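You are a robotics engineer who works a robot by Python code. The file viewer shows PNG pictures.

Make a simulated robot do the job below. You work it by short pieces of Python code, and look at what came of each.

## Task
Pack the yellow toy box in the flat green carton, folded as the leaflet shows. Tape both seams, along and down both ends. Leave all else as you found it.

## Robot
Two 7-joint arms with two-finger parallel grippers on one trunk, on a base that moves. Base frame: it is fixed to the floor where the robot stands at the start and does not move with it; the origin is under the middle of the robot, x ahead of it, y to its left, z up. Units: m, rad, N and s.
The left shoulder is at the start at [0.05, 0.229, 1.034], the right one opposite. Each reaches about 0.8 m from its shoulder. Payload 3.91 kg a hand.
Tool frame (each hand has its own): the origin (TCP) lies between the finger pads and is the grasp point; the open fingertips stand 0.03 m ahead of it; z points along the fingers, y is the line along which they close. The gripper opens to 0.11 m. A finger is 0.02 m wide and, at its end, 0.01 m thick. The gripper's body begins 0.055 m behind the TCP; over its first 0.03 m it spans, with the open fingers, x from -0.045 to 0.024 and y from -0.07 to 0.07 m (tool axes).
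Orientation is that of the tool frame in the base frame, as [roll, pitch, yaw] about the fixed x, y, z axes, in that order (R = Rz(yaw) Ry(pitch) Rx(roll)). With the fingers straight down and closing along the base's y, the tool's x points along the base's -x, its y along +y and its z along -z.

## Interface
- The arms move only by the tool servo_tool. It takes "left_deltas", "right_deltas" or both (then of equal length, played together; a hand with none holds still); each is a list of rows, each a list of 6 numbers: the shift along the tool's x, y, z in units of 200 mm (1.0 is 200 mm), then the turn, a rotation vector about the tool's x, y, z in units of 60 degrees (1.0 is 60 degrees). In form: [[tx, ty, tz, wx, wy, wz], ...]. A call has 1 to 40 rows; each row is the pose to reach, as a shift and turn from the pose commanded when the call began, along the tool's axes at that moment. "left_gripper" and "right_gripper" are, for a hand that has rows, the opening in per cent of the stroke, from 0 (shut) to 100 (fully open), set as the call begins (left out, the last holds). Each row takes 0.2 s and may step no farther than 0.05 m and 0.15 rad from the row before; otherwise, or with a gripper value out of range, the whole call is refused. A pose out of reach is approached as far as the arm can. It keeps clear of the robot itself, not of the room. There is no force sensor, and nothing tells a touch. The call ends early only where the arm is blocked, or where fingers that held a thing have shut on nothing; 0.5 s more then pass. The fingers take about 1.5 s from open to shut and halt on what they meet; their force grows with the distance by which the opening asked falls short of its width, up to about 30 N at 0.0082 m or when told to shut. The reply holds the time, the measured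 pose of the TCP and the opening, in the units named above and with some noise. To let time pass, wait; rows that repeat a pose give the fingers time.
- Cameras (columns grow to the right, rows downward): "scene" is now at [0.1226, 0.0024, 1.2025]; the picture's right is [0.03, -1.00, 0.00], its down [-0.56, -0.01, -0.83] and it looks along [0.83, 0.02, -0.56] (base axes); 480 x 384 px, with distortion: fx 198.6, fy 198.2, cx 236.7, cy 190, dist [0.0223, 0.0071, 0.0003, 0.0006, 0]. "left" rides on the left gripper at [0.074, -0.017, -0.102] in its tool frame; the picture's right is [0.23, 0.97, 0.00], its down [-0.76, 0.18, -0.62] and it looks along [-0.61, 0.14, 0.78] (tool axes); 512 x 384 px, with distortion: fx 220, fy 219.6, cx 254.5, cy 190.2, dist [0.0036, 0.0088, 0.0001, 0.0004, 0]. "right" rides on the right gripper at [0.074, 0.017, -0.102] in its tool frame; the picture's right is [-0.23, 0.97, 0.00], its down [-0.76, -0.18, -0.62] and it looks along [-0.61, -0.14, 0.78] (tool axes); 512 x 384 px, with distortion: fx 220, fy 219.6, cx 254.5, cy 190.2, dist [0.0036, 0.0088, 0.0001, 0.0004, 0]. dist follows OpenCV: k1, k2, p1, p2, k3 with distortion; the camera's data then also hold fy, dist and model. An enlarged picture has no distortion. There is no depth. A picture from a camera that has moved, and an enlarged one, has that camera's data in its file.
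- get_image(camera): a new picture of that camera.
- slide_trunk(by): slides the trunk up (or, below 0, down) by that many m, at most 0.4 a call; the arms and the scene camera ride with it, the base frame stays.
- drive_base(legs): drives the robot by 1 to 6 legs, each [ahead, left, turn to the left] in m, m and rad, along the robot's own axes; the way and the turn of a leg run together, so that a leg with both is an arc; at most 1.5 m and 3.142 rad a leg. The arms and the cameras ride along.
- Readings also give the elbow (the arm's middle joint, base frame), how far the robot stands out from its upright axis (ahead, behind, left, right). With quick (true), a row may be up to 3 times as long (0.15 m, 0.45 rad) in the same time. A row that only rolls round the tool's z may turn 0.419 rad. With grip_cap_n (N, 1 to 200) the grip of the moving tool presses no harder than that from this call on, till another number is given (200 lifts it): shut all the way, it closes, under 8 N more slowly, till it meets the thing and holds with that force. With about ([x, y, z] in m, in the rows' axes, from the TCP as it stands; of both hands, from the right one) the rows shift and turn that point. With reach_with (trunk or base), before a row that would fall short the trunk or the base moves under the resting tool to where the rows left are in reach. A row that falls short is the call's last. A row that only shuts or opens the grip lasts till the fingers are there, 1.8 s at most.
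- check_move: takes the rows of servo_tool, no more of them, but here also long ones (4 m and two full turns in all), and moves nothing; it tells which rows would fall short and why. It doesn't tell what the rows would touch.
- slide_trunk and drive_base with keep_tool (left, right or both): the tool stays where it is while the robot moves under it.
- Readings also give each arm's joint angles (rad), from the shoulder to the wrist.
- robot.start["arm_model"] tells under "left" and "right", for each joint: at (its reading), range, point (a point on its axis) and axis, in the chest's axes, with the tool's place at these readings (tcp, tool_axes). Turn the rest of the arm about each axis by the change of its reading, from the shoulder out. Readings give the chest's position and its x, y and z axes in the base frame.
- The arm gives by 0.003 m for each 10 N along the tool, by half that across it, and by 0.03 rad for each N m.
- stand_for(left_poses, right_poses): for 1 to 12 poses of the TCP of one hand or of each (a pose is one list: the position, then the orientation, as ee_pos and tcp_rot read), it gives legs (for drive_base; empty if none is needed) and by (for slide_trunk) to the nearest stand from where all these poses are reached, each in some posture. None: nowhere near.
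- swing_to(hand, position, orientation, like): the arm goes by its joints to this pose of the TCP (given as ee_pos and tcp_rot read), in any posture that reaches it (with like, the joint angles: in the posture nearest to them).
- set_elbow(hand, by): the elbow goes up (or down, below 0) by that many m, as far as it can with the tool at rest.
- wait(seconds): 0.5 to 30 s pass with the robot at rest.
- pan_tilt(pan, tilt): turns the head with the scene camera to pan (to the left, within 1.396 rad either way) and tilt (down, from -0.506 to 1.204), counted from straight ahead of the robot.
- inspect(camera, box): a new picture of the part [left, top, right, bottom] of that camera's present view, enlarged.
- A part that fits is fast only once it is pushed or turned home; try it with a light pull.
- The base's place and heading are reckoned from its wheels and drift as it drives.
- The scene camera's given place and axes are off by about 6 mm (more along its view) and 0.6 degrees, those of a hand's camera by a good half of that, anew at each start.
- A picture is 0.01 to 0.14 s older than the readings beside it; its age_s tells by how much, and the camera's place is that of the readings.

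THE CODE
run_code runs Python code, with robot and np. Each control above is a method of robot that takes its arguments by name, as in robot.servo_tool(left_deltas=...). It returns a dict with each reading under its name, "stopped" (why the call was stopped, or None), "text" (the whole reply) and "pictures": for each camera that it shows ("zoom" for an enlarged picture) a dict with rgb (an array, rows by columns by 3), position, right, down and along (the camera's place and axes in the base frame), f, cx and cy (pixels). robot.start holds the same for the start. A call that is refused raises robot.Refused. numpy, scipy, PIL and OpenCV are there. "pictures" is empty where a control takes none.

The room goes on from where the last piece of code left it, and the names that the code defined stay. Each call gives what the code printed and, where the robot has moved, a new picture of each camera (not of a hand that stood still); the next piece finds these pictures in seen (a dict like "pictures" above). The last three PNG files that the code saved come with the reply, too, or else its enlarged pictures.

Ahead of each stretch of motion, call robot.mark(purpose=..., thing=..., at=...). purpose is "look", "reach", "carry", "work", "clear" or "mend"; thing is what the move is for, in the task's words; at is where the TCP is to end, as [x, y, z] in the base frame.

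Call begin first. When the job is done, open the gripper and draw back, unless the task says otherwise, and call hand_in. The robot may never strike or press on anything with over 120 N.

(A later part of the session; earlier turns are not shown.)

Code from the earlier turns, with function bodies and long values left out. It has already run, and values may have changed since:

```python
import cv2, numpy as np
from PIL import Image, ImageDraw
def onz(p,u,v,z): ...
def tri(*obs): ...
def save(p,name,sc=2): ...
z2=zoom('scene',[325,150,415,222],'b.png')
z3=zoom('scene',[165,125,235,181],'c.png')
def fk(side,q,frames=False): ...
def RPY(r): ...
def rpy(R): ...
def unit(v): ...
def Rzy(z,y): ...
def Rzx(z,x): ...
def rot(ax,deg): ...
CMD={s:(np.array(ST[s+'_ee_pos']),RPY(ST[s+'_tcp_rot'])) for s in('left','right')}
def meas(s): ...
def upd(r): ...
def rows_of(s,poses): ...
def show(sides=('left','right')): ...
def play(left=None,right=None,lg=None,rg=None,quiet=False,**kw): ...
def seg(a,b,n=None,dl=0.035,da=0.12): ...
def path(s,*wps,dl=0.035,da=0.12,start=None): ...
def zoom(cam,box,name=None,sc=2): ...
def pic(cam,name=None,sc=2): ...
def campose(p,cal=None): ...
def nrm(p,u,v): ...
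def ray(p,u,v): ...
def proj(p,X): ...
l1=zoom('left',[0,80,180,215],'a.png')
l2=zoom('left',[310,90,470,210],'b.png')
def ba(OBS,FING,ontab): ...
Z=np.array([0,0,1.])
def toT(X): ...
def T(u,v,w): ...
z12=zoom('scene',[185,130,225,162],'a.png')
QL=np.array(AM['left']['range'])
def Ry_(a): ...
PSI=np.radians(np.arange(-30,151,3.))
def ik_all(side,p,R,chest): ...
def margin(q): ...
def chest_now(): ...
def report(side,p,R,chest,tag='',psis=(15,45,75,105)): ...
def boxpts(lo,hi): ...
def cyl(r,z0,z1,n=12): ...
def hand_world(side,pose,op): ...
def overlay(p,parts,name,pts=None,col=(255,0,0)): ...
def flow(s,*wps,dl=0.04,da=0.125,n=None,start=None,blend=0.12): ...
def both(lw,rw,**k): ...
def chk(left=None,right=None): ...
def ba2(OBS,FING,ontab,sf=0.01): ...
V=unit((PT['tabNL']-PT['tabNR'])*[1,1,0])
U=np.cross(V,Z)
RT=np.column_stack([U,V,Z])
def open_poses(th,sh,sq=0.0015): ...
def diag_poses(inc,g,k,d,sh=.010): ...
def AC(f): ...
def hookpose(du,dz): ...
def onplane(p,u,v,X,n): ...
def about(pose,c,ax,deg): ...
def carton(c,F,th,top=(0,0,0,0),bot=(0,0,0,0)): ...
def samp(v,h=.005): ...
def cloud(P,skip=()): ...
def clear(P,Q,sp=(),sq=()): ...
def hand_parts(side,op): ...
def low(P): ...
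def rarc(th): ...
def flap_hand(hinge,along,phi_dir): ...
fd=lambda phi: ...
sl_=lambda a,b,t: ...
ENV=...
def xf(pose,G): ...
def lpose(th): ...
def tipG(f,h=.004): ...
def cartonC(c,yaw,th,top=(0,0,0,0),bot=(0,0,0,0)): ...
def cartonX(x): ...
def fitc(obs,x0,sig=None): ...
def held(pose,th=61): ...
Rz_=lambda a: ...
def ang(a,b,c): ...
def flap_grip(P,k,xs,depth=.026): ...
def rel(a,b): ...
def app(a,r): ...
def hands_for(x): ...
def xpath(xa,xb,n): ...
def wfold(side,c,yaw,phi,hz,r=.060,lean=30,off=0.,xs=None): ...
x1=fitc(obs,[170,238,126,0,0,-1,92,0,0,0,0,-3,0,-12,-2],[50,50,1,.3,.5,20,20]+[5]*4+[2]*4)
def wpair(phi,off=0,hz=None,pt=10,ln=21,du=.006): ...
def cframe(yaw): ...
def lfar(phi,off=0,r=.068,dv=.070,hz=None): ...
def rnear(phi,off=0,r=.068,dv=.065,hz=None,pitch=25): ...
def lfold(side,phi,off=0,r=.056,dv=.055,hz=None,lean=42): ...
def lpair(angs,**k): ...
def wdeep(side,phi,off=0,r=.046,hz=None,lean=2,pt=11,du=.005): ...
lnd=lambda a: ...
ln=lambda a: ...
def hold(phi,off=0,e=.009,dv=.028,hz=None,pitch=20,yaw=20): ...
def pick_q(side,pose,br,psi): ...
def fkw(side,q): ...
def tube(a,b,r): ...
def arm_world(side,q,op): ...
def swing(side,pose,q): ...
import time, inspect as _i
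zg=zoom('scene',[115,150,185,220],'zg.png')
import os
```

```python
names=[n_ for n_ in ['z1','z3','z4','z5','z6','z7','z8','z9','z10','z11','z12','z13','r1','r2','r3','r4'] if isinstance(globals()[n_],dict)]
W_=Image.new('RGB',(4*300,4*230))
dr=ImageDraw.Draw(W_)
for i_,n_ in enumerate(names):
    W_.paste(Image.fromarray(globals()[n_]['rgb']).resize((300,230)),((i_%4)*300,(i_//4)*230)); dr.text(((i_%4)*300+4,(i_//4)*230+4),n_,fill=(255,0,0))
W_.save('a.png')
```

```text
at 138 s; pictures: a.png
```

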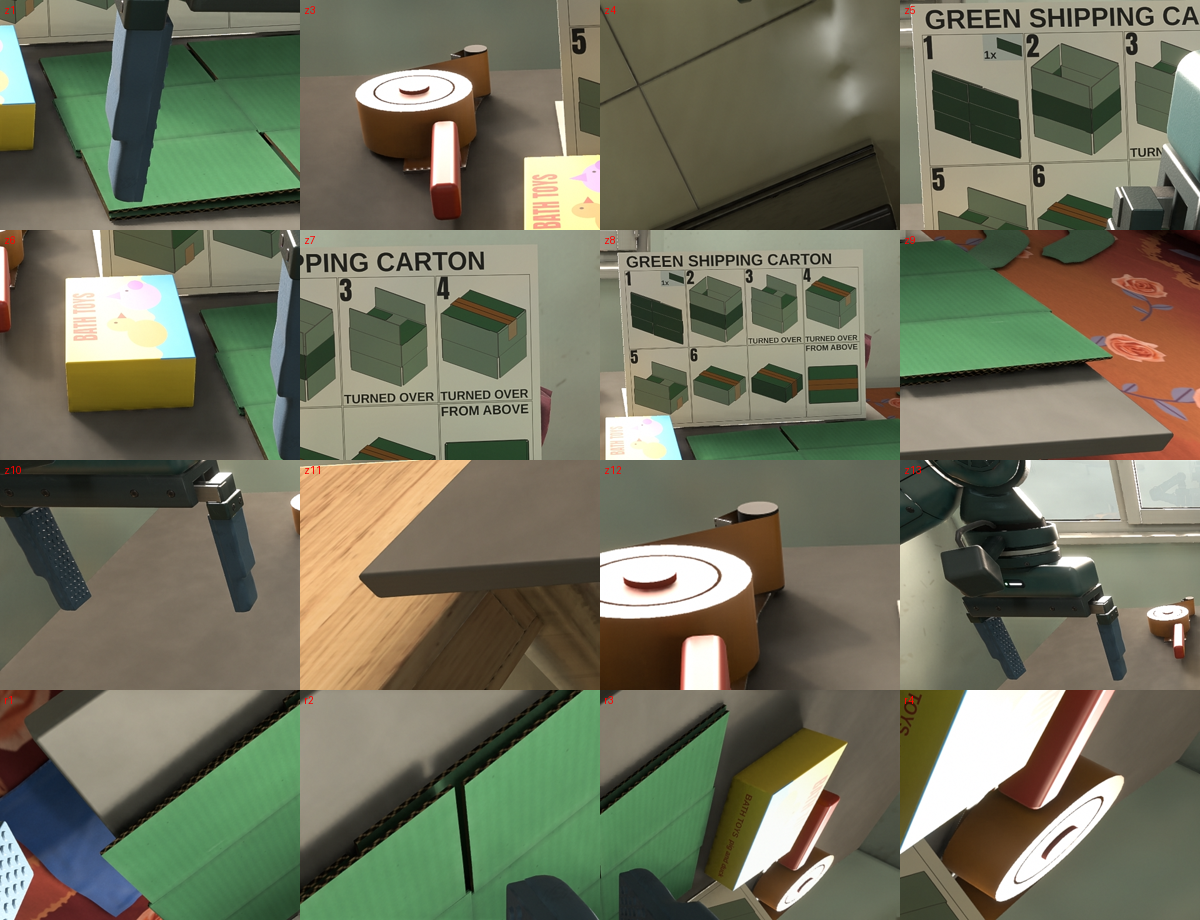

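```python
def gunframe(org,yaw):
    a_=RT@np.array([np.cos(np.radians(yaw)),np.sin(np.radians(yaw)),0]); c_=Z.copy(); return (np.array(org),np.c_[a_,np.cross(c_,a_),c_])
G0=gunframe(T(0.579,0.545,0.028),3.7)
def ggrip(pit,a_=-0.205,b_=0.033,c_=0.004):
    s_,k_=np.sin(np.radians(pit)),np.cos(np.radians(pit))
    return (np.array([a_,b_,c_]),Rzx(np.array([k_,0,-s_]),np.array([s_,0,k_])))
def comp(A,B): return (A[0]+A[1]@B[0],A[1]@B[1])
def inv(A): return (-A[1].T@A[0],A[1].T)
def guse(u_,v_,w_,lean,yaw=0):
    # lean>0: handle leans to the left (+v)
    l_=np.radians(lean); a_=np.array([0,-np.sin(l_),-np.cos(l_)]); c_=np.array([-1.,0,0])
    M=RT@rot(np.array([0,0,1.]),yaw)@np.c_[a_,np.cross(c_,a_),c_]
    return (T(u_,v_,w_),M)
print(robot.start['arm_model']['left'].keys() if isinstance(robot.start['arm_model']['left'],dict) else '')
print(QL)
ch=chest_now()
for pit in (55,):
    gg=ggrip(pit)
    P_=comp(G0,gg); report('left',P_[0],P_[1],ch,'grasp')
    for (v_,w_,l_) in [(0.11,0.12,-45),(0.11,0.12,-25),(0.125,0.186,-10),(0.24,0.186,0),(0.35,0.186,30),(0.365,0.17,70),(0.365,0.10,80),(0.37,0.10,30)]:
        P_=comp(guse(0.17,v_,w_,l_),gg); print(v_,w_,l_,np.round(toT(P_[0]),3)); report('left',P_[0],P_[1],ch,'')
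hp_=hand_world('left',(np.zeros(3),np.eye(3)),0.022)
for k_,v_ in hp_.items(): print(k_,np.round(np.min(v_,0),3),np.round(np.max(v_,0),3))
```

```text
dict_keys(['at', 'range', 'point', 'axis', 'slides', 'tcp', 'tool_axes'])
[[-1.1519  2.9671]
 [-0.4014  2.5656]
 [-2.5656  2.5656]
 [ 0.0349  2.5133]
 [-2.8623  2.8623]
 [-2.0071  2.0071]
 [-3.002   3.002 ]]
grasp left br 0 ++++++++......................+++++++++++++++++++++++++++.... [ 0.6  0.3 -0.9  3.1] | [ 0.6  0.7 -0.8 -3. ] | [ 0.6  1.1 -0.7 -2.9] | [ 0.6  1.6 -0.5 -2.8]
grasp left br 1 ...............++++++#################################+++.... [ 0.6 -2.8  0.9 -0. ] | [ 0.6 -2.4  0.8  0.1] | [ 0.6 -2.   0.7  0.3] | [ 0.6 -1.6  0.5  0.3]
0.11 0.12 -45 [ 0.166 -0.058  0.242]
 left OUT OF REACH
0.11 0.12 -25 [ 0.166 -0.007  0.292]
 left br 0 ............................................................. [ 0.7 -0.7 -1.6  0.7] | [ 0.7 -0.2 -1.7  0.8] | [ 0.7  0.3 -1.7  1. ] | [ 0.7  0.8 -1.6  1.2]
 left br 1 ............................................................. [ 0.7  2.4  1.6 -2.5] | [ 0.7  2.9  1.7 -2.3] | [ 0.7 -2.9  1.7 -2.1] | [ 0.7 -2.4  1.6 -1.9]
0.125 0.186 -10 [0.166 0.057 0.382]
 left br 0 ...............................+++++++++++++++++++........... [ 1.3 -0.3 -1.9  0.7] | [ 1.3  0.2 -1.9  1. ] | [ 1.3  0.7 -1.8  1.3] | [ 1.3  1.1 -1.5  1.5]
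 left br 1 ...............................+++++++++++++++++++........... [ 1.3  2.8  1.9 -2.4] | [ 1.3 -3.   1.9 -2.1] | [ 1.3 -2.5  1.8 -1.8] | [ 1.3 -2.   1.5 -1.6]
0.24 0.186 0 [0.166 0.207 0.391]
 left br 0 ...........................++++++++#########################+ [ 1.9 -0.1 -2.   0.6] | [ 1.9  0.4 -2.   1.1] | [ 1.9  0.8 -1.8  1.5] | [ 1.9  1.1 -1.4  1.7]
 left br 1 ...........................++++++++#########################+ [ 1.9  3.   2.  -2.5] | [ 1.9 -2.8  2.  -2. ] | [ 1.9 -2.4  1.8 -1.7] | [ 1.9 -2.   1.4 -1.4]
0.35 0.186 30 [0.166 0.424 0.38 ]
 left br 0 ..........++++++++#############################+++.##+++++... [ 2.2  0.6 -1.8  0.7] | [ 2.2  0.8 -1.5  1.1] | [ 2.2  1.  -1.2  1.4] | [ 2.2  1.  -0.7  1.7]
 left br 1 ..........++++++++#############################+++.##+++++... [ 2.2 -2.6  1.8 -2.4] | [ 2.2 -2.3  1.5 -2. ] | [ 2.2 -2.2  1.2 -1.7] | [ 2.2 -2.1  0.7 -1.4]
0.365 0.17 70 [0.166 0.546 0.271]
 left br 0 ######################################+..+################+++ [ 2.   1.3 -1.1  0.7] | [ 2.   1.6 -0.7  0.7] | [ 2.   2.1 -0.2  0.5] | [ 2.  -1.9 -0.3 -1.5]
 left br 1 ####################################++.##+################+++ [ 2.  -1.8  1.1 -2.5] | [ 2.  -1.6  0.7 -2.4] | [ 2.  -1.1  0.2 -2.7] | [2.  1.2 0.3 1.6]
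0.365 0.1 80 [0.166 0.561 0.168]
 left br 0 #############################+.....+########+................ [ 1.7  1.7 -0.8  0.3] | [ 1.7  2.3 -0.5  0. ] | [ 1.7 -2.7 -0.4 -1. ] | [ 1.7 -1.9 -0.7 -1.6]
 left br 1 ++++++++++++++++++++++......++##############+................ [ 1.7 -1.4  0.8 -2.8] | [ 1.7 -0.9  0.5 -3.1] | [1.7 0.4 0.4 2.1] | [1.7 1.2 0.7 1.6]
0.37 0.1 30 [0.166 0.444 0.294]
 left br 0 .++++++#######################################++.#####+++.... [ 2.2  0.6 -1.6  0.6] | [ 2.2  0.7 -1.3  1. ] | [ 2.2  0.8 -1.   1.4] | [ 2.2  0.6 -0.7  1.9]
 left br 1 .......+++++++################################++.+++......... [ 2.2 -2.6  1.6 -2.5] | [ 2.2 -2.4  1.3 -2.1] | [ 2.2 -2.4  1.  -1.7] | [ 2.2 -2.5  0.7 -1.2]
f+tip [-0.01   0.011  0.009] [0.01  0.022 0.03 ]
f+ [-0.01   0.011 -0.042] [0.01  0.026 0.009]
mf+ [-0.012  0.011 -0.072] [ 0.012  0.026 -0.042]
f-tip [-0.01  -0.022  0.009] [ 0.01  -0.011  0.03 ]
f- [-0.01  -0.026 -0.042] [ 0.01  -0.011  0.009]
mf- [-0.012 -0.026 -0.072] [ 0.012 -0.011 -0.042]
rail [-0.024 -0.056 -0.075] [ 0.024  0.056 -0.055]
house [-0.024 -0.056 -0.105] [ 0.024  0.056 -0.075]
bump [-0.045 -0.02  -0.122] [-0.024  0.02  -0.078]
neck [-0.038 -0.038 -0.165] [ 0.038  0.038 -0.105]
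wrist [-0.045 -0.045 -0.23 ] [ 0.045  0.045 -0.165]
cam [ 0.057 -0.037 -0.128] [ 0.102  0.001 -0.09 ]
camarm [ 0.032 -0.027 -0.135] [ 0.085 -0.    -0.108]
at 138 s; pictures: none, as the robot has not moved
```

```python
def ggrip(pit,a_=-0.205,b_=0.033,c_=0.004,sg=-1):
    s_,k_=np.sin(np.radians(pit)),np.cos(np.radians(pit))
    return (np.array([a_,b_,c_]),Rzx(np.array([k_,0,-s_]),sg*np.array([s_,0,k_])))
print(ch, PSI[:3],PSI[-1])
for pit,dv_ in ((55,0),(55,0.08),(55,0.15),(65,0),(75,0)):
    gg=ggrip(pit); print('PIT',pit,dv_)
    P_=comp(G0,gg); report('left',P_[0],P_[1],ch,'grasp')
    for (v_,w_,l_) in [(0.11,0.12,-35),(0.11,0.12,-20),(0.115,0.186,-20),(0.24,0.186,0)]:
        P_=comp(guse(0.17,v_+dv_,w_,l_),gg); report('left',P_[0],P_[1],ch,str((v_,w_,l_)))
```

```text
##########################################+++.... [ 0.6  0.3 -0.9 -0. ] | [ 0.6  0.7 -0.8  0.1] | [ 0.6  1.1 -0.7  0.3] | [ 0.6  1.6 -0.5  0.3]
grasp left br 1 ..............................+++++++++++++++++++++++++++.... [ 0.6 -2.8  0.9  3.1] | [ 0.6 -2.4  0.8 -3. ] | [ 0.6 -2.   0.7 -2.9] | [ 0.6 -1.6  0.5 -2.8]
(0.11, 0.12, -35) left OUT OF REACH
(0.11, 0.12, -20) left br 0 ............................................................. [ 0.9 -0.7 -1.7 -2.5] | [ 0.9 -0.2 -1.8 -2.3] | [ 0.9  0.4 -1.8 -2. ] | [ 0.9  0.8 -1.6 -1.8]
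(0.11, 0.12, -20) left br 1 ............................................................. [0.9 2.5 1.7 0.7] | [0.9 3.  1.8 0.9] | [ 0.9 -2.8  1.8  1.1] | [ 0.9 -2.3  1.6  1.3]
(0.115, 0.186, -20) left br 0 ............................................................. [ 0.9 -0.5 -1.8 -2.5] | [ 0.9  0.  -1.8 -2.3] | [ 0.9  0.6 -1.8 -2. ] | [ 0.9  1.1 -1.6 -1.9]
(0.115, 0.186, -20) left br 1 ............................................................. [0.9 2.7 1.8 0.6] | [ 0.9 -3.1  1.8  0.9] | [ 0.9 -2.6  1.8  1.1] | [ 0.9 -2.1  1.6  1.3]
(0.24, 0.186, 0) left br 0 ...........................++++++++#########################+ [ 1.9 -0.1 -2.  -2.5] | [ 1.9  0.4 -2.  -2. ] | [ 1.9  0.8 -1.8 -1.7] | [ 1.9  1.1 -1.4 -1.4]
(0.24, 0.186, 0) left br 1 ...........................++++++++#########################+ [1.9 3.  2.  0.6] | [ 1.9 -2.8  2.   1.1] | [ 1.9 -2.4  1.8  1.5] | [ 1.9 -2.   1.4  1.7]
PIT 55 0.08
grasp left br 0 ######################################################+++.... [ 0.6  0.3 -0.9 -0. ] | [ 0.6  0.7 -0.8  0.1] | [ 0.6  1.1 -0.7  0.3] | [ 0.6  1.6 -0.5  0.3]
grasp left br 1 ..............................+++++++++++++++++++++++++++.... [ 0.6 -2.8  0.9  3.1] | [ 0.6 -2.4  0.8 -3. ] | [ 0.6 -2.   0.7 -2.9] | [ 0.6 -1.6  0.5 -2.8]
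(0.11, 0.12, -35) left br 0 ............................................................. [ 1.  -0.9 -1.7 -2.7] | [ 1.  -0.4 -1.8 -2.5] | [ 1.   0.1 -1.9 -2.2] | [ 1.   0.6 -1.8 -2. ]
(0.11, 0.12, -35) left br 1 ............................................................. [1.  2.2 1.7 0.4] | [1.  2.7 1.8 0.6] | [ 1.  -3.   1.9  0.9] | [ 1.  -2.5  1.8  1.1]
(0.11, 0.12, -20) left br 0 ...........................+++++++++++++++++++++++++++....... [ 1.4 -0.6 -1.8 -2.7] | [ 1.4 -0.1 -1.9 -2.3] | [ 1.4  0.4 -1.9 -2. ] | [ 1.4  0.8 -1.7 -1.7]
(0.11, 0.12, -20) left br 1 ...................................+++++++++++++++++++....... [1.4 2.5 1.8 0.5] | [1.4 3.  1.9 0.8] | [ 1.4 -2.8  1.9  1.2] | [ 1.4 -2.3  1.7  1.4]
(0.115, 0.186, -20) left br 0 ................................+++++++++++++++++++++++...... [ 1.4 -0.5 -1.9 -2.7] | [ 1.4  0.1 -2.  -2.3] | [ 1.4  0.6 -1.9 -2. ] | [ 1.4  1.1 -1.7 -1.7]
(0.115, 0.186, -20) left br 1 ................................+++++++++++++++++++++++...... [1.4 2.7 1.9 0.5] | [ 1.4 -3.1  2.   0.8] | [ 1.4 -2.5  1.9  1.2] | [ 1.4 -2.1  1.7  1.4]
(0.24, 0.186, 0) left br 0 ...........................+++++++######################+++++ [ 2.  -0.1 -2.1 -2.6] | [ 2.   0.4 -2.  -2.1] | [ 2.   0.8 -1.7 -1.8] | [ 2.   1.1 -1.3 -1.5]
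(0.24, 0.186, 0) left br 1 ...........................+++++++######################+++++ [2.  3.1 2.1 0.5] | [ 2.  -2.7  2.   1. ] | [ 2.  -2.3  1.7  1.4] | [ 2.  -2.1  1.3  1.7]
PIT 55 0.15
grasp left br 0 ######################################################+++.... [ 0.6  0.3 -0.9 -0. ] | [ 0.6  0.7 -0.8  0.1] | [ 0.6  1.1 -0.7  0.3] | [ 0.6  1.6 -0.5  0.3]
grasp left br 1 ..............................+++++++++++++++++++++++++++.... [ 0.6 -2.8  0.9  3.1] | [ 0.6 -2.4  0.8 -3. ] | [ 0.6 -2.   0.7 -2.9] | [ 0.6 -1.6  0.5 -2.8]
(0.11, 0.12, -35) left br 0 .........................................+++++++++++++....... [ 1.4 -0.9 -1.8 -2.9] | [ 1.4 -0.4 -2.  -2.6] | [ 1.4  0.1 -2.  -2.2] | [ 1.4  0.7 -1.9 -1.9]
(0.11, 0.12, -35) left br 1 .........................................+++++++++++++....... [1.4 2.2 1.8 0.3] | [1.4 2.7 2.  0.5] | [ 1.4 -3.   2.   0.9] | [ 1.4 -2.5  1.9  1.2]
(0.11, 0.12, -20) left br 0 .................+++...............+++++++++##########+++++++ [ 1.7 -0.6 -1.9 -2.8] | [ 1.7 -0.1 -2.  -2.4] | [ 1.7  0.4 -2.  -2. ] | [ 1.7  0.8 -1.7 -1.6]
(0.11, 0.12, -20) left br 1 .................+++...............+++++++++##########+++++++ [1.7 2.5 1.9 0.4] | [1.7 3.  2.  0.7] | [ 1.7 -2.7  2.   1.2] | [ 1.7 -2.3  1.7  1.5]
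(0.115, 0.186, -20) left br 0 ...................................++++++++############++++++ [ 1.6 -0.5 -2.  -2.8] | [ 1.6  0.1 -2.1 -2.4] | [ 1.6  0.6 -2.  -1.9] | [ 1.6  1.  -1.7 -1.7]
(0.115, 0.186, -20) left br 1 ...................................++++++++############++++++ [1.6 2.7 2.  0.4] | [ 1.6 -3.   2.1  0.8] | [ 1.6 -2.5  2.   1.2] | [ 1.6 -2.1  1.7  1.5]
(0.24, 0.186, 0) left br 0 .........................+++++++#####################+++++... [ 2.1  0.1 -2.1 -2.7] | [ 2.1  0.5 -1.9 -2.2] | [ 2.1  0.8 -1.6 -1.9] | [ 2.1  1.1 -1.3 -1.6]
(0.24, 0.186, 0) left br 1 .........................+++++++#####################+++++... [ 2.1 -3.1  2.1  0.4] | [ 2.1 -2.6  1.9  0.9] | [ 2.1 -2.3  1.6  1.3] | [ 2.1 -2.1  1.3  1.5]
PIT 65 0
grasp left OUT OF REACH
(0.11, 0.12, -35) left br 0 ............................................................. [ 0.5 -1.1 -1.4 -2.4] | [ 0.5 -0.6 -1.5 -2.3] | [ 0.5 -0.1 -1.6 -2.2] | [ 0.5  0.4 -1.5 -2.1]
(0.11, 0.12, -35) left br 1 ............................................................. [0.5 2.  1.4 0.7] | [0.5 2.5 1.5 0.8] | [0.5 3.  1.6 0.9] | [ 0.5 -2.7  1.5  1. ]
(0.11, 0.12, -20) left br 0 ............................................................. [ 1.1 -0.9 -1.6 -2.5] | [ 1.1 -0.4 -1.7 -2.3] | [ 1.1  0.1 -1.7 -2. ] | [ 1.1  0.6 -1.7 -1.8]
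(0.11, 0.12, -20) left br 1 ............................................................. [1.1 2.3 1.6 0.6] | [1.1 2.8 1.7 0.9] | [ 1.1 -3.   1.7  1.1] | [ 1.1 -2.6  1.7  1.4]
(0.115, 0.186, -20) left br 0 ............................................................. [ 1.1 -0.7 -1.7 -2.5] | [ 1.1 -0.2 -1.8 -2.3] | [ 1.1  0.3 -1.8 -2. ] | [ 1.1  0.8 -1.6 -1.8]
(0.115, 0.186, -20) left br 1 ............................................................. [1.1 2.5 1.7 0.6] | [1.1 3.  1.8 0.9] | [ 1.1 -2.8  1.8  1.1] | [ 1.1 -2.3  1.6  1.4]
(0.24, 0.186, 0) left br 0 ............+++++++++++++++++++++++++######################## [ 1.9 -0.3 -1.9 -2.6] | [ 1.9  0.1 -1.9 -2.1] | [ 1.9  0.5 -1.8 -1.7] | [ 1.9  0.9 -1.5 -1.3]
(0.24, 0.186, 0) left br 1 ............+++...............+++++++######################## [1.9 2.8 1.9 0.6] | [ 1.9 -3.   1.9  1. ] | [ 1.9 -2.6  1.8  1.5] | [ 1.9 -2.3  1.5  1.8]
PIT 75 0
grasp left OUT OF REACH
(0.11, 0.12, -35) left br 0 ............................................................. [ 0.7 -1.3 -1.3 -2.5] | [ 0.7 -0.8 -1.5 -2.4] | [ 0.7 -0.3 -1.6 -2.2] | [ 0.7  0.2 -1.6 -2.1]
(0.11, 0.12, -35) left br 1 ............................................................. [0.7 1.8 1.3 0.6] | [0.7 2.3 1.5 0.7] | [0.7 2.8 1.6 0.9] | [ 0.7 -3.   1.6  1.1]
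(0.11, 0.12, -20) left br 0 ............................................................. [ 1.2 -1.  -1.4 -2.5] | [ 1.2 -0.6 -1.6 -2.3] | [ 1.2 -0.2 -1.7 -2.1] | [ 1.2  0.3 -1.7 -1.8]
(0.11, 0.12, -20) left br 1 ............................................................. [1.2 2.1 1.4 0.6] | [1.2 2.5 1.6 0.8] | [1.2 3.  1.7 1.1] | [ 1.2 -2.8  1.7  1.4]
(0.115, 0.186, -20) left br 0 ............................................................. [ 1.2 -0.8 -1.5 -2.6] | [ 1.2 -0.4 -1.7 -2.3] | [ 1.2  0.1 -1.8 -2. ] | [ 1.2  0.6 -1.7 -1.7]
(0.115, 0.186, -20) left br 1 ............................................................. [1.2 2.3 1.5 0.6] | [1.2 2.7 1.7 0.8] | [ 1.2 -3.1  1.8  1.1] | [ 1.2 -2.6  1.7  1.4]
(0.24, 0.186, 0) left br 0 ............++++++#++++++++++++++++++++###################### [ 2.  -0.5 -1.7 -2.6] | [ 2.  -0.1 -1.8 -2.2] | [ 2.   0.3 -1.8 -1.7] | [ 2.   0.6 -1.6 -1.3]
(0.24, 0.186, 0) left br 1 ............++++++++.................++++++################## [2.  2.6 1.7 0.5] | [2.  3.  1.8 1. ] | [ 2.  -2.9  1.8  1.4] | [ 2.  -2.5  1.6  1.8]
at 138 s; pictures: none, as the robot has not moved
```

```python
GP=dict(h0=-0.294,h1=-0.166,hb=0.033,hw=0.011,hh=0.016,ra=-0.109,rb=0.060,rr=0.054,r=0.012,ba=-0.0124,bb=0.026,tw=0.025)
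def gun(G,g=None):
    g=g or GP; P={}
    P['handle']=boxpts([g['h0'],g['hb']-g['hw'],-g['hh']],[g['h1'],g['hb']+g['hw'],g['hh']])
    P['roll']=cyl(g['rr'],-g['tw'],g['tw'])+np.array([g['ra'],g['rb'],0])
    P['roller']=cyl(g['r'],-g['tw']-0.001,g['tw']+0.001)
    P['blade']=boxpts([g['ba']-0.01,g['bb']-0.001,-g['tw']],[g['ba'],g['bb']+0.001,g['tw']])
    return {k:G[0]+np.asarray(v)@G[1].T for k,v in P.items()}
overlay(zg,gun(G0),'a.png'); overlay(z3,gun(G0),'b.png'); overlay(z12,gun(G0),'c.png')
gg=ggrip(55)
for (v_,w_,l_) in [(0.10,0.12,-10),(0.113,0.12,-10),(0.113,0.175,-10),(0.10,0.22,-5)]:
    P_=comp(guse(0.17,v_,w_,l_),gg); report('left',P_[0],P_[1],ch,str((v_,w_,l_)))
```

```text
(0.1, 0.12, -10) left br 0 ............................................................. [ 1.2 -0.5 -1.7 -2.4] | [ 1.2 -0.  -1.8 -2.1] | [ 1.2  0.5 -1.8 -1.8] | [ 1.2  0.9 -1.6 -1.6]
(0.1, 0.12, -10) left br 1 ............................................................. [1.2 2.6 1.7 0.7] | [1.2 3.1 1.8 1. ] | [ 1.2 -2.7  1.8  1.3] | [ 1.2 -2.2  1.6  1.5]
(0.113, 0.12, -10) left br 0 ............................................................. [ 1.2 -0.5 -1.8 -2.4] | [ 1.2 -0.  -1.8 -2.1] | [ 1.2  0.5 -1.8 -1.8] | [ 1.2  0.9 -1.6 -1.6]
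(0.113, 0.12, -10) left br 1 ............................................................. [1.2 2.6 1.8 0.7] | [1.2 3.1 1.8 1. ] | [ 1.2 -2.7  1.8  1.3] | [ 1.2 -2.2  1.6  1.6]
(0.113, 0.175, -10) left br 0 ............................................................. [ 1.2 -0.4 -1.9 -2.4] | [ 1.2  0.1 -1.9 -2.1] | [ 1.2  0.7 -1.8 -1.8] | [ 1.2  1.1 -1.5 -1.6]
(0.113, 0.175, -10) left br 1 ............................................................. [1.2 2.8 1.9 0.7] | [ 1.2 -3.   1.9  1. ] | [ 1.2 -2.5  1.8  1.3] | [ 1.2 -2.   1.5  1.5]
(0.1, 0.22, -5) left br 0 ...............................+++++++++++++++++++........... [ 1.2 -0.2 -1.9 -2.4] | [ 1.2  0.3 -1.9 -2. ] | [ 1.2  0.8 -1.7 -1.8] | [ 1.2  1.3 -1.5 -1.6]
(0.1, 0.22, -5) left br 1 ...............................+++++++++++++++++++........... [1.2 2.9 1.9 0.8] | [ 1.2 -2.8  1.9  1.1] | [ 1.2 -2.3  1.7  1.4] | [ 1.2 -1.9  1.5  1.5]
at 138 s; pictures: a.png, b.png, c.png
```

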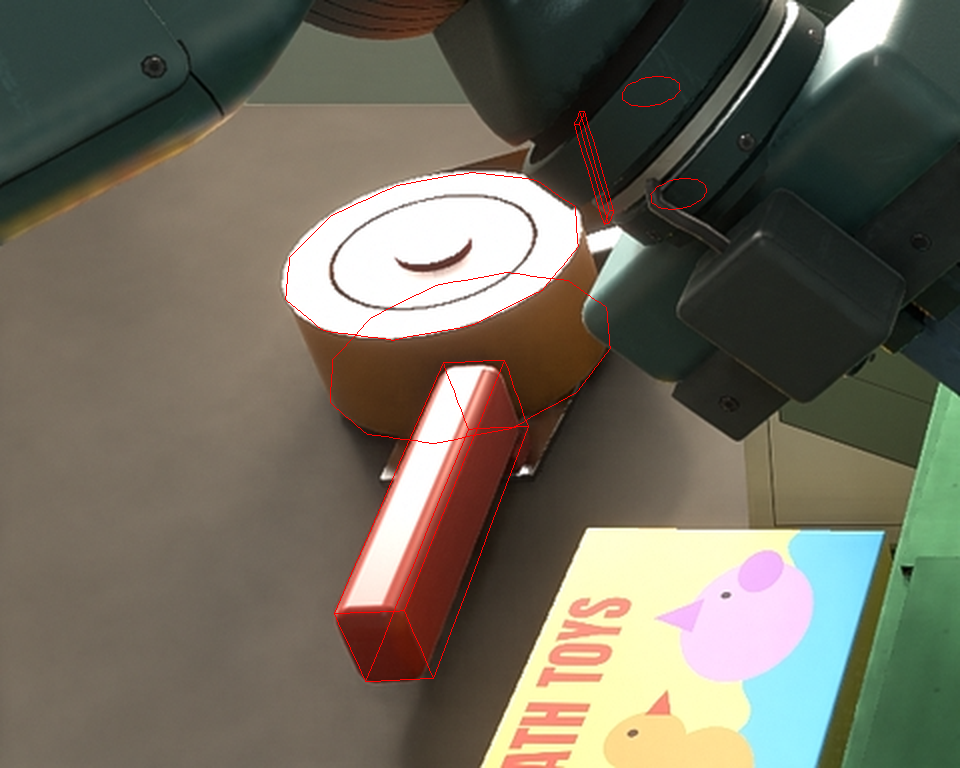

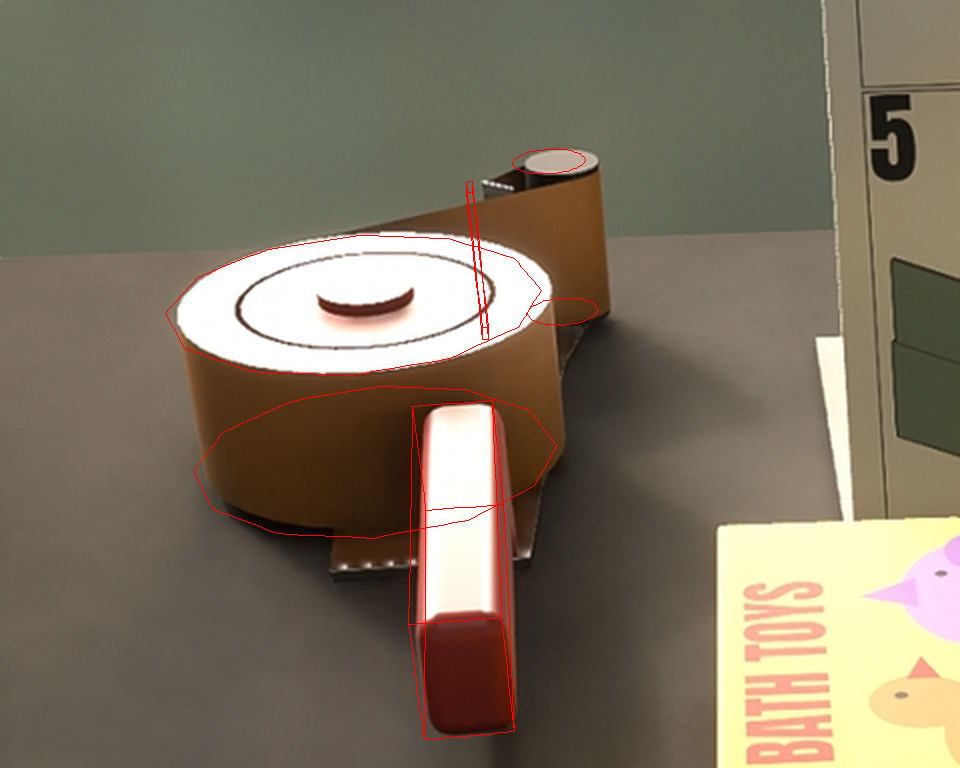

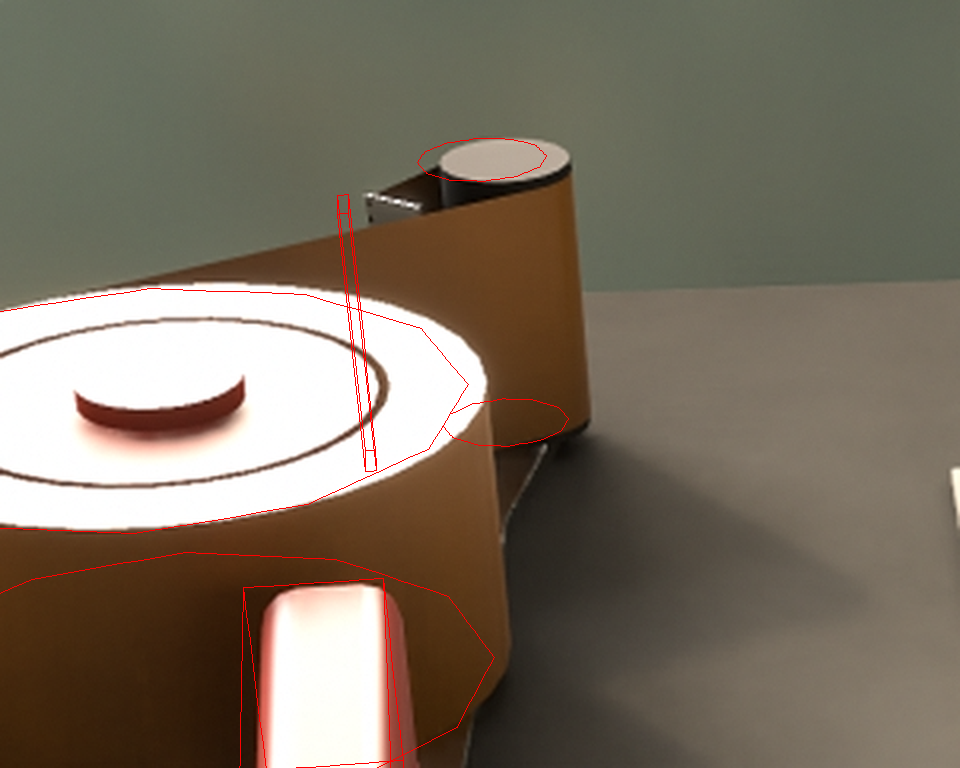

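```python
gg=ggrip(55); PG=comp(G0,gg)
robot.mark(purpose='reach',thing='tape gun',at=list(map(float,PG[0])))
l_=CMD['left']; l1p=(l_[0]+0.035*Z+0.02*V+0.005*U,l_[1])
r_=CMD['right']; r1p=(r_[0]-0.002*Z,r_[1])
play(left=seg(l_,l1p,4),right=seg(r_,r1p,4))
pr=pic('right','a.png'); pl=pic('left','b.png'); zs=zoom('scene',[140,120,340,280],'c.png')
```

```text
left p [ 0.664  -0.1025  1.0713] err mm [ 1.6 -1.2  2.3] rot err [-0.1 -0.4 -0.1] open 0.0 q [1.281, 0.623, -1.169, 1.356, 1.885, -1.3, -2.548] elb [0.3898, 0.16, 1.1664]
right p [ 0.6183 -0.1738  1.0332] err mm [ 1.4 -0.8  8.4] rot err [ 0.  -0.2 -0.2] open 0.0 q [1.251, 0.367, -1.688, 1.979, 0.014, -1.29, -1.442] elb [0.5036, -0.5495, 1.1367]
t 139.9 chest [0.134, -0.2698, 1.2333] base [0.1349, -0.2663, 0.125] stopped None
at 140 s; pictures: scene, left, a.png, b.png, c.png
```

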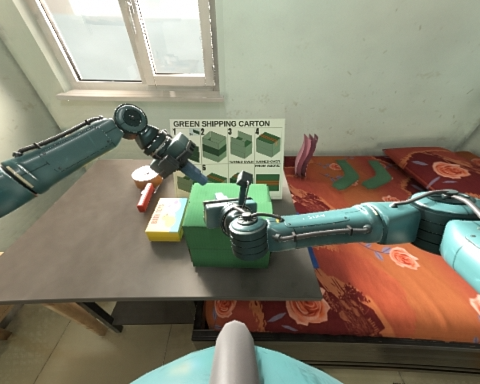

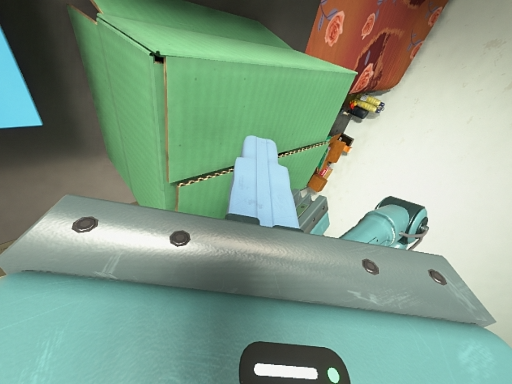

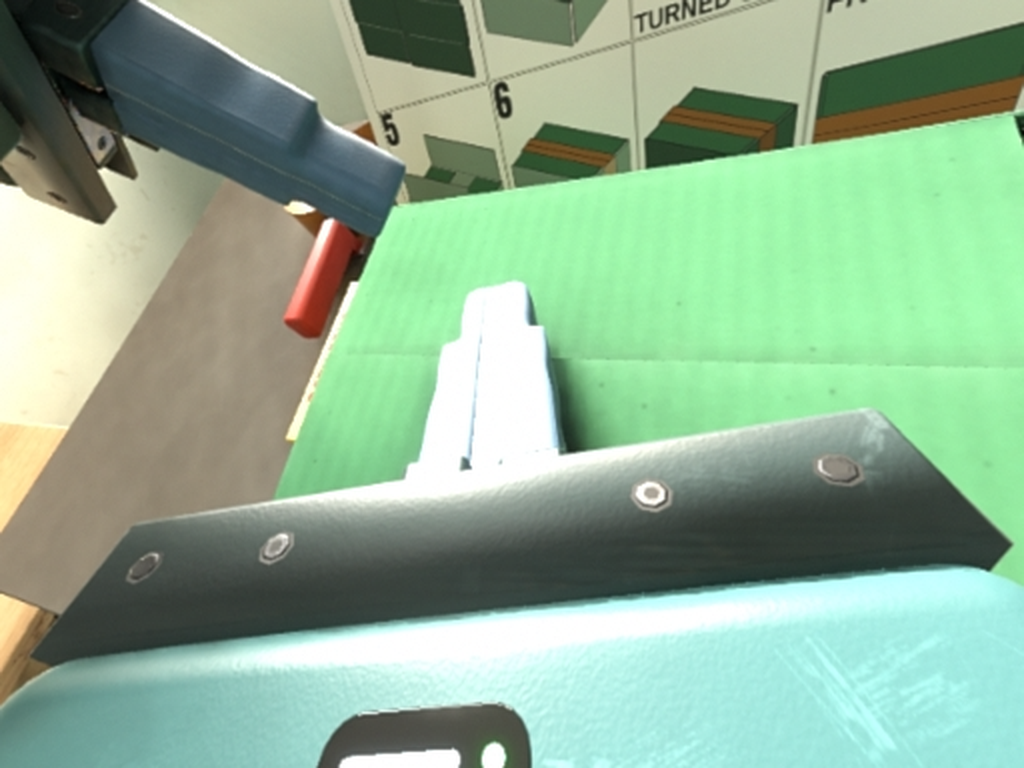

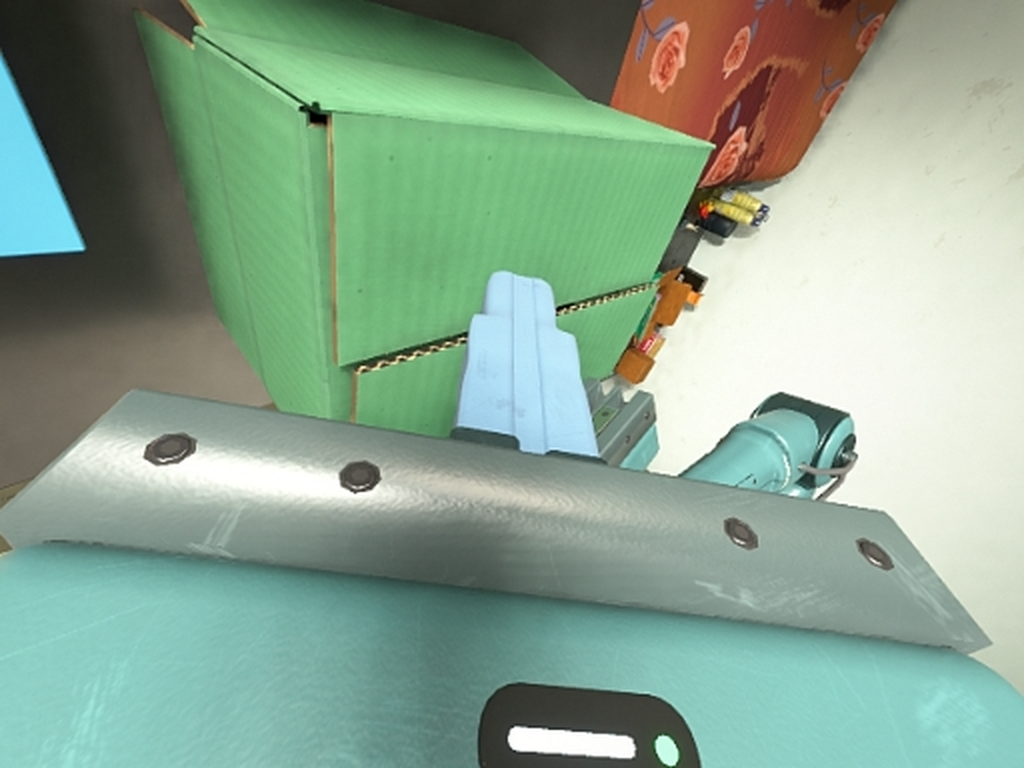

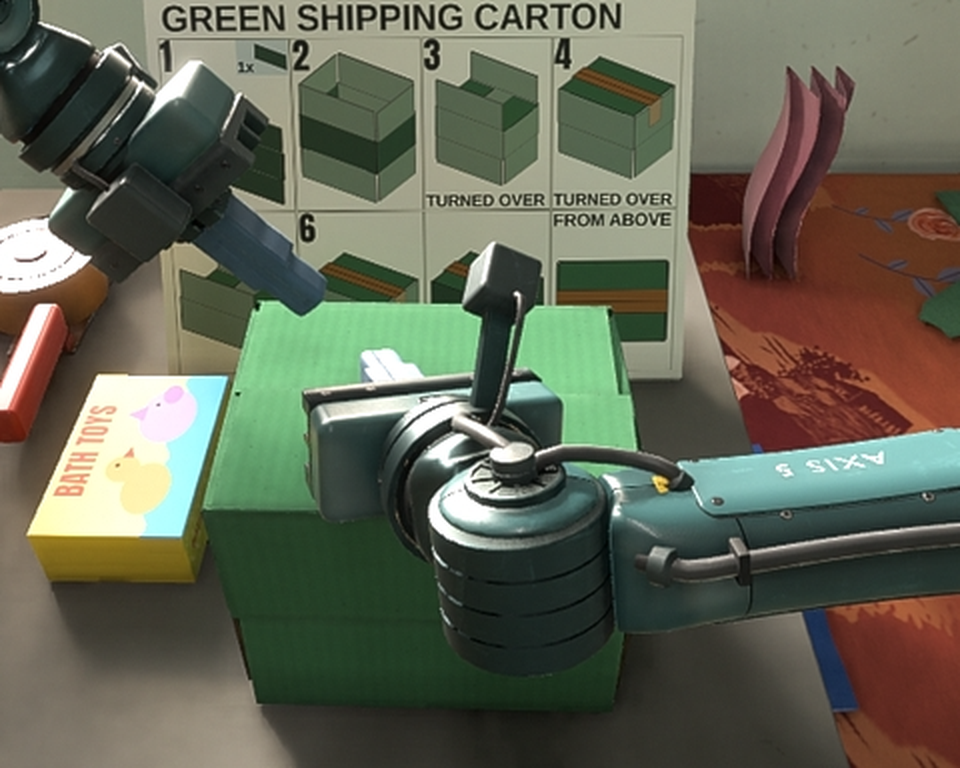

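```python
def tdir(*x): return RT@unit(np.array(x,float))
pre=(PG[0]-0.035*PG[1][:,2]+0.05*Z,PG[1])
m1=(T(0.24,0.44,0.235),Rzx(tdir(0.35,-0.35,-0.87),tdir(0.5,0.8,0)))
m2=(T(0.29,0.54,0.19),Rzx(tdir(0.5,-0.05,-0.86),tdir(-0.6,0.6,-0.4)))
fl=flow('left',m1,m2,pre)
print(len(fl),chk(left=fl))
ENVa=dict(ENV); ENVa.update({'c_'+k:v for k,v in cartonX(x1).items()}); ENVa.update({'g_'+k:v for k,v in gun(G0).items()})
for p_ in fl[::3]+[pre,PG]:
    print(np.round(toT(p_[0]),3),clear(hand_world('left',p_,0.055),ENVa))
print(np.round(x1,1))
```

```text
every row is in reach
27 True
[0.212 0.333 0.23 ] 0 f-/c_t3
[0.223 0.375 0.232] 1 f+/c_t3
[0.234 0.416 0.234] 19 f+tip/c_t3
[0.246 0.451 0.23 ] >60
[0.259 0.477 0.218] >60
[0.272 0.504 0.206] >60
[0.285 0.53  0.195] >60
[0.309 0.547 0.166] >60
[0.339 0.558 0.128] 55 f-tip/g_handle
[0.352 0.563 0.111] 40 f+tip/g_handle
[0.372 0.565 0.032] 2 f+tip/table
[170.3 238.3 126.4  -0.2   0.4  -1.5  92.7  -0.5   0.1  -0.8  -3.   -3.4
   0.  -12.   -0.3]
at 140 s; pictures: scene
```

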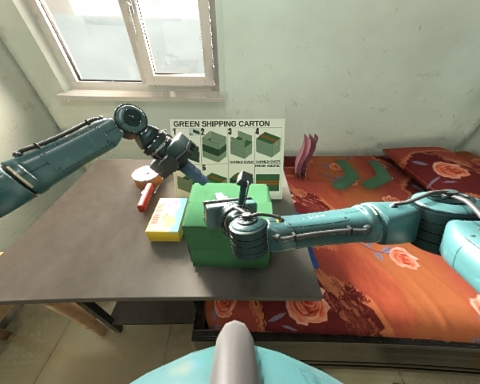

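```python
x1=np.array(x1,float); x1[7:11]=[90,93,90,93]
play(left=fl,lg=50)
pl=pic('left','a.png'); overlay(pl,gun(G0),'a.png')
zl=zoom('left',[170,110,350,260],'b.png'); overlay(zl,gun(G0),'b.png')
zg2=zoom('scene',[120,150,190,215],'c.png')
```

```text
left p [0.7751 0.1498 0.9493] err mm [ 0.2 -1.2 -0.9] rot err [ 0.2 -0.2 -0. ] open 0.0551 q [1.196, 0.667, -1.288, 1.009, 1.025, -0.892, 0.487] elb [0.376, 0.1678, 1.1437]
t 145.8 chest [0.134, -0.2698, 1.233] base [0.1349, -0.2662, 0.125] stopped None
at 146 s; pictures: scene, left, a.png, b.png, c.png
```

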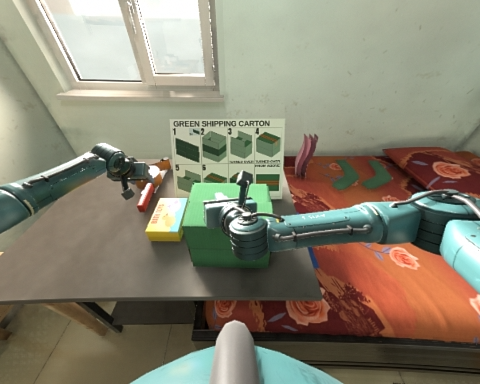

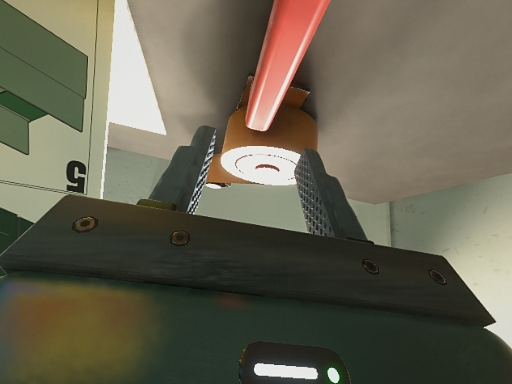

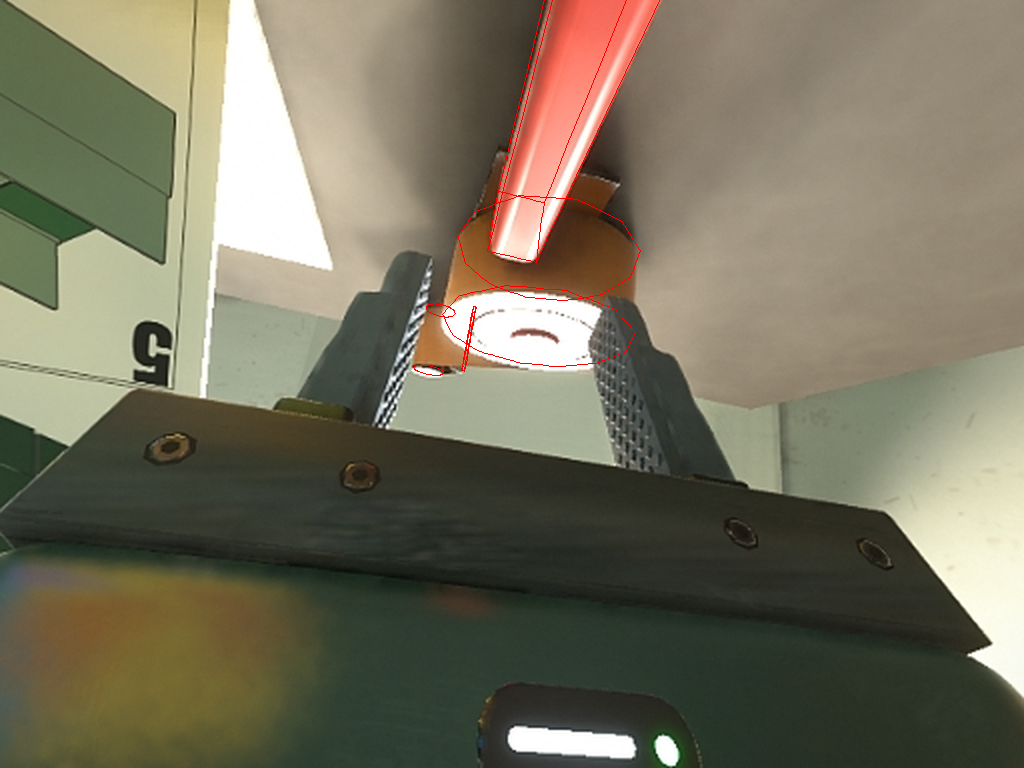

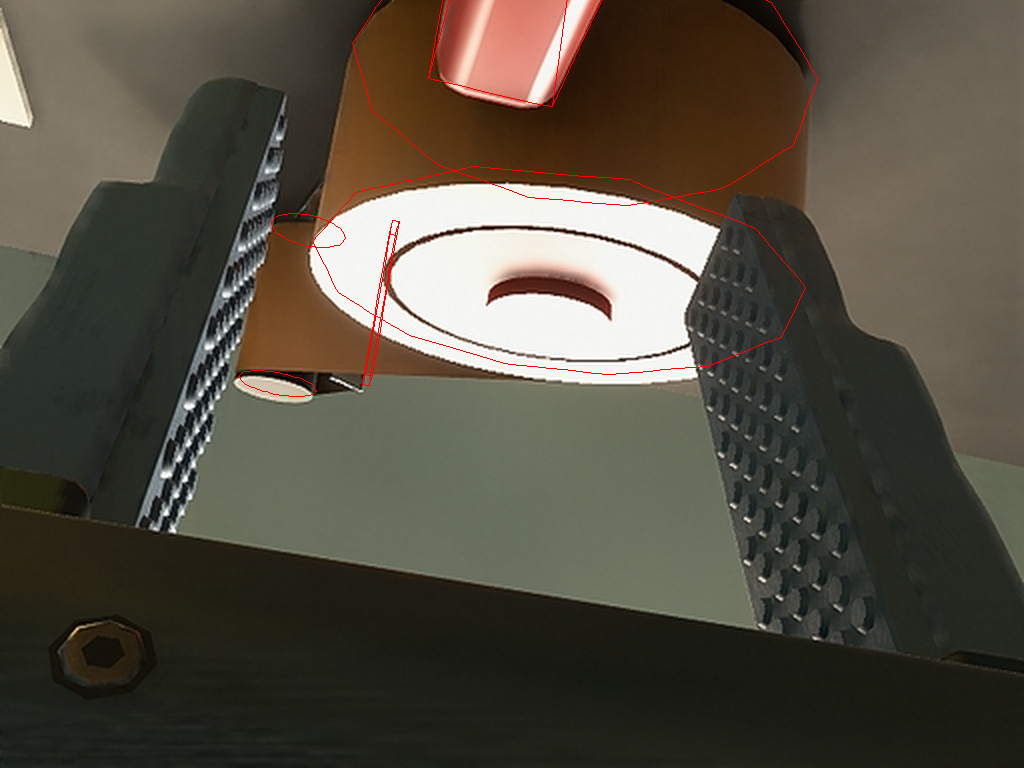

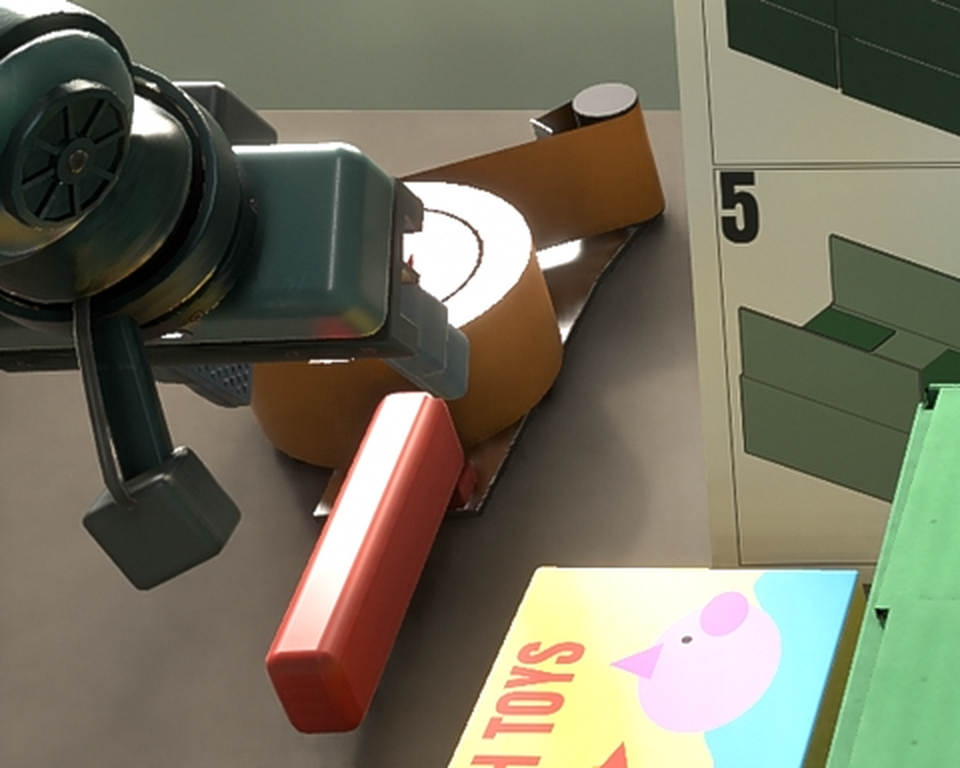

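```python
def tt(*o):
    X_=tri(*o)
    if isinstance(X_,tuple): X_,e_=X_[0],X_[1:]
    else: e_=None
    return X_,e_
for nm_,o_ in dict(roller=[(zl,277,386),(zg2,605,100)],blade=[(zl,362,390),(zg2,532,121)],hub=[(zl,548,310),(zg,434,250)],plateL=[(pl,620,184),(zg2,314,515)],hfront=[(zl,492,98),(zg2,411,394)]).items():
    X_,e_=tt(*o_); print(nm_,np.round(toT(X_),4),np.round(G0[1].T@(X_-G0[0]),4),e_)
gg=ggrip(54,a_=-0.199,c_=0.009); PG=comp(G0,gg)
ENVa=dict(ENV); ENVa.update({'g_'+k:v for k,v in gun(G0).items()})
H_=hand_world('left',PG,0.055)
for k_ in ENVa: print(k_,clear(H_,{k_:ENVa[k_]}))
fl=flow('left',(PG[0]-0.02*PG[1][:,2]+0.012*Z,PG[1]),PG,dl=0.022); chk(left=fl)
```

```text
roller [0.575  0.5444 0.0554] [-0.0041 -0.0003  0.0274] ([0.0005, 0.0005],)
blade [0.5594 0.5683 0.0559] [-0.018   0.0245  0.0279] ([0.0007, 0.0007],)
hub [0.4589 0.5943 0.0602] [-0.1166  0.0569  0.0322] ([0.0011, 0.0011],)
plateL [0.3969 0.6098 0.0001] [-0.1775  0.0765 -0.0279] ([0.001, 0.001],)
hfront [0.4051 0.5661 0.0476] [-0.1722  0.0323  0.0196] ([0.0011, 0.0011],)
toy 25 rail/toy
leaf 53 rail/leaf
table 7 f-tip/table
g_handle 16 f+/g_handle
g_roll 10 f+tip/g_roll
g_roller >60
g_blade >60
every row is in reach
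at 146 s; pictures: scene
```

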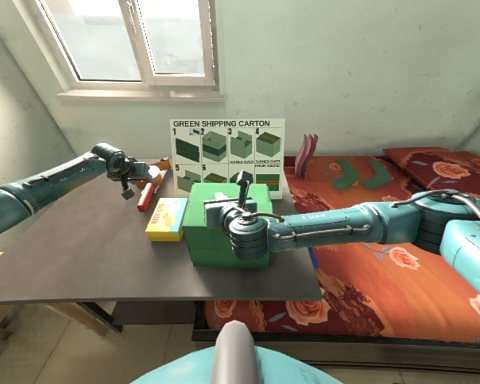

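```python
G0=gunframe(T(0.575,0.5444,0.029),3.7); GP.update(ra=-0.110,rb=0.059,ba=-0.014,bb=0.025)
gg=ggrip(54,a_=-0.200,c_=0.008); PG=comp(G0,gg)
fl=flow('left',(PG[0]-0.02*PG[1][:,2]+0.012*Z,PG[1]),PG,dl=0.022)
play(left=fl,lg=44)
play(left=[PG],lg=0)
pl=pic('left','a.png'); overlay(pl,gun(G0),'a.png')
zg3=zoom('scene',[120,150,190,215],'c.png')
PGm=meas('left'); print(PGm)
```

```text
left p [0.7968 0.1525 0.8771] err mm [ 1.1 -2.   0.6] rot err [-0.1 -0.1  0. ] open 0.0482 q [1.119, 0.464, -1.255, 0.62, 1.077, -0.693, 0.293] elb [0.4004, 0.1176, 1.1141]
t 147.3 chest [0.134, -0.2698, 1.233] base [0.1349, -0.2663, 0.125] stopped None
left p [0.7968 0.1539 0.8783] err mm [ 1.1 -0.6  1.8] rot err [-0.  -0.1  0.1] open 0.0218 q [1.121, 0.464, -1.257, 0.618, 1.073, -0.689, 0.295] elb [0.4004, 0.1176, 1.1141]
t 148.3 chest [0.1339, -0.2697, 1.233] base [0.1349, -0.2662, 0.125] stopped None
(array([0.7968, 0.1539, 0.8783]), array([[-0.7942, -0.1842,  0.5791],
       [-0.1491,  0.9829,  0.1081],
       [-0.5891, -0.0005, -0.808 ]]))
at 148 s; pictures: scene, left, a.png, c.png
```

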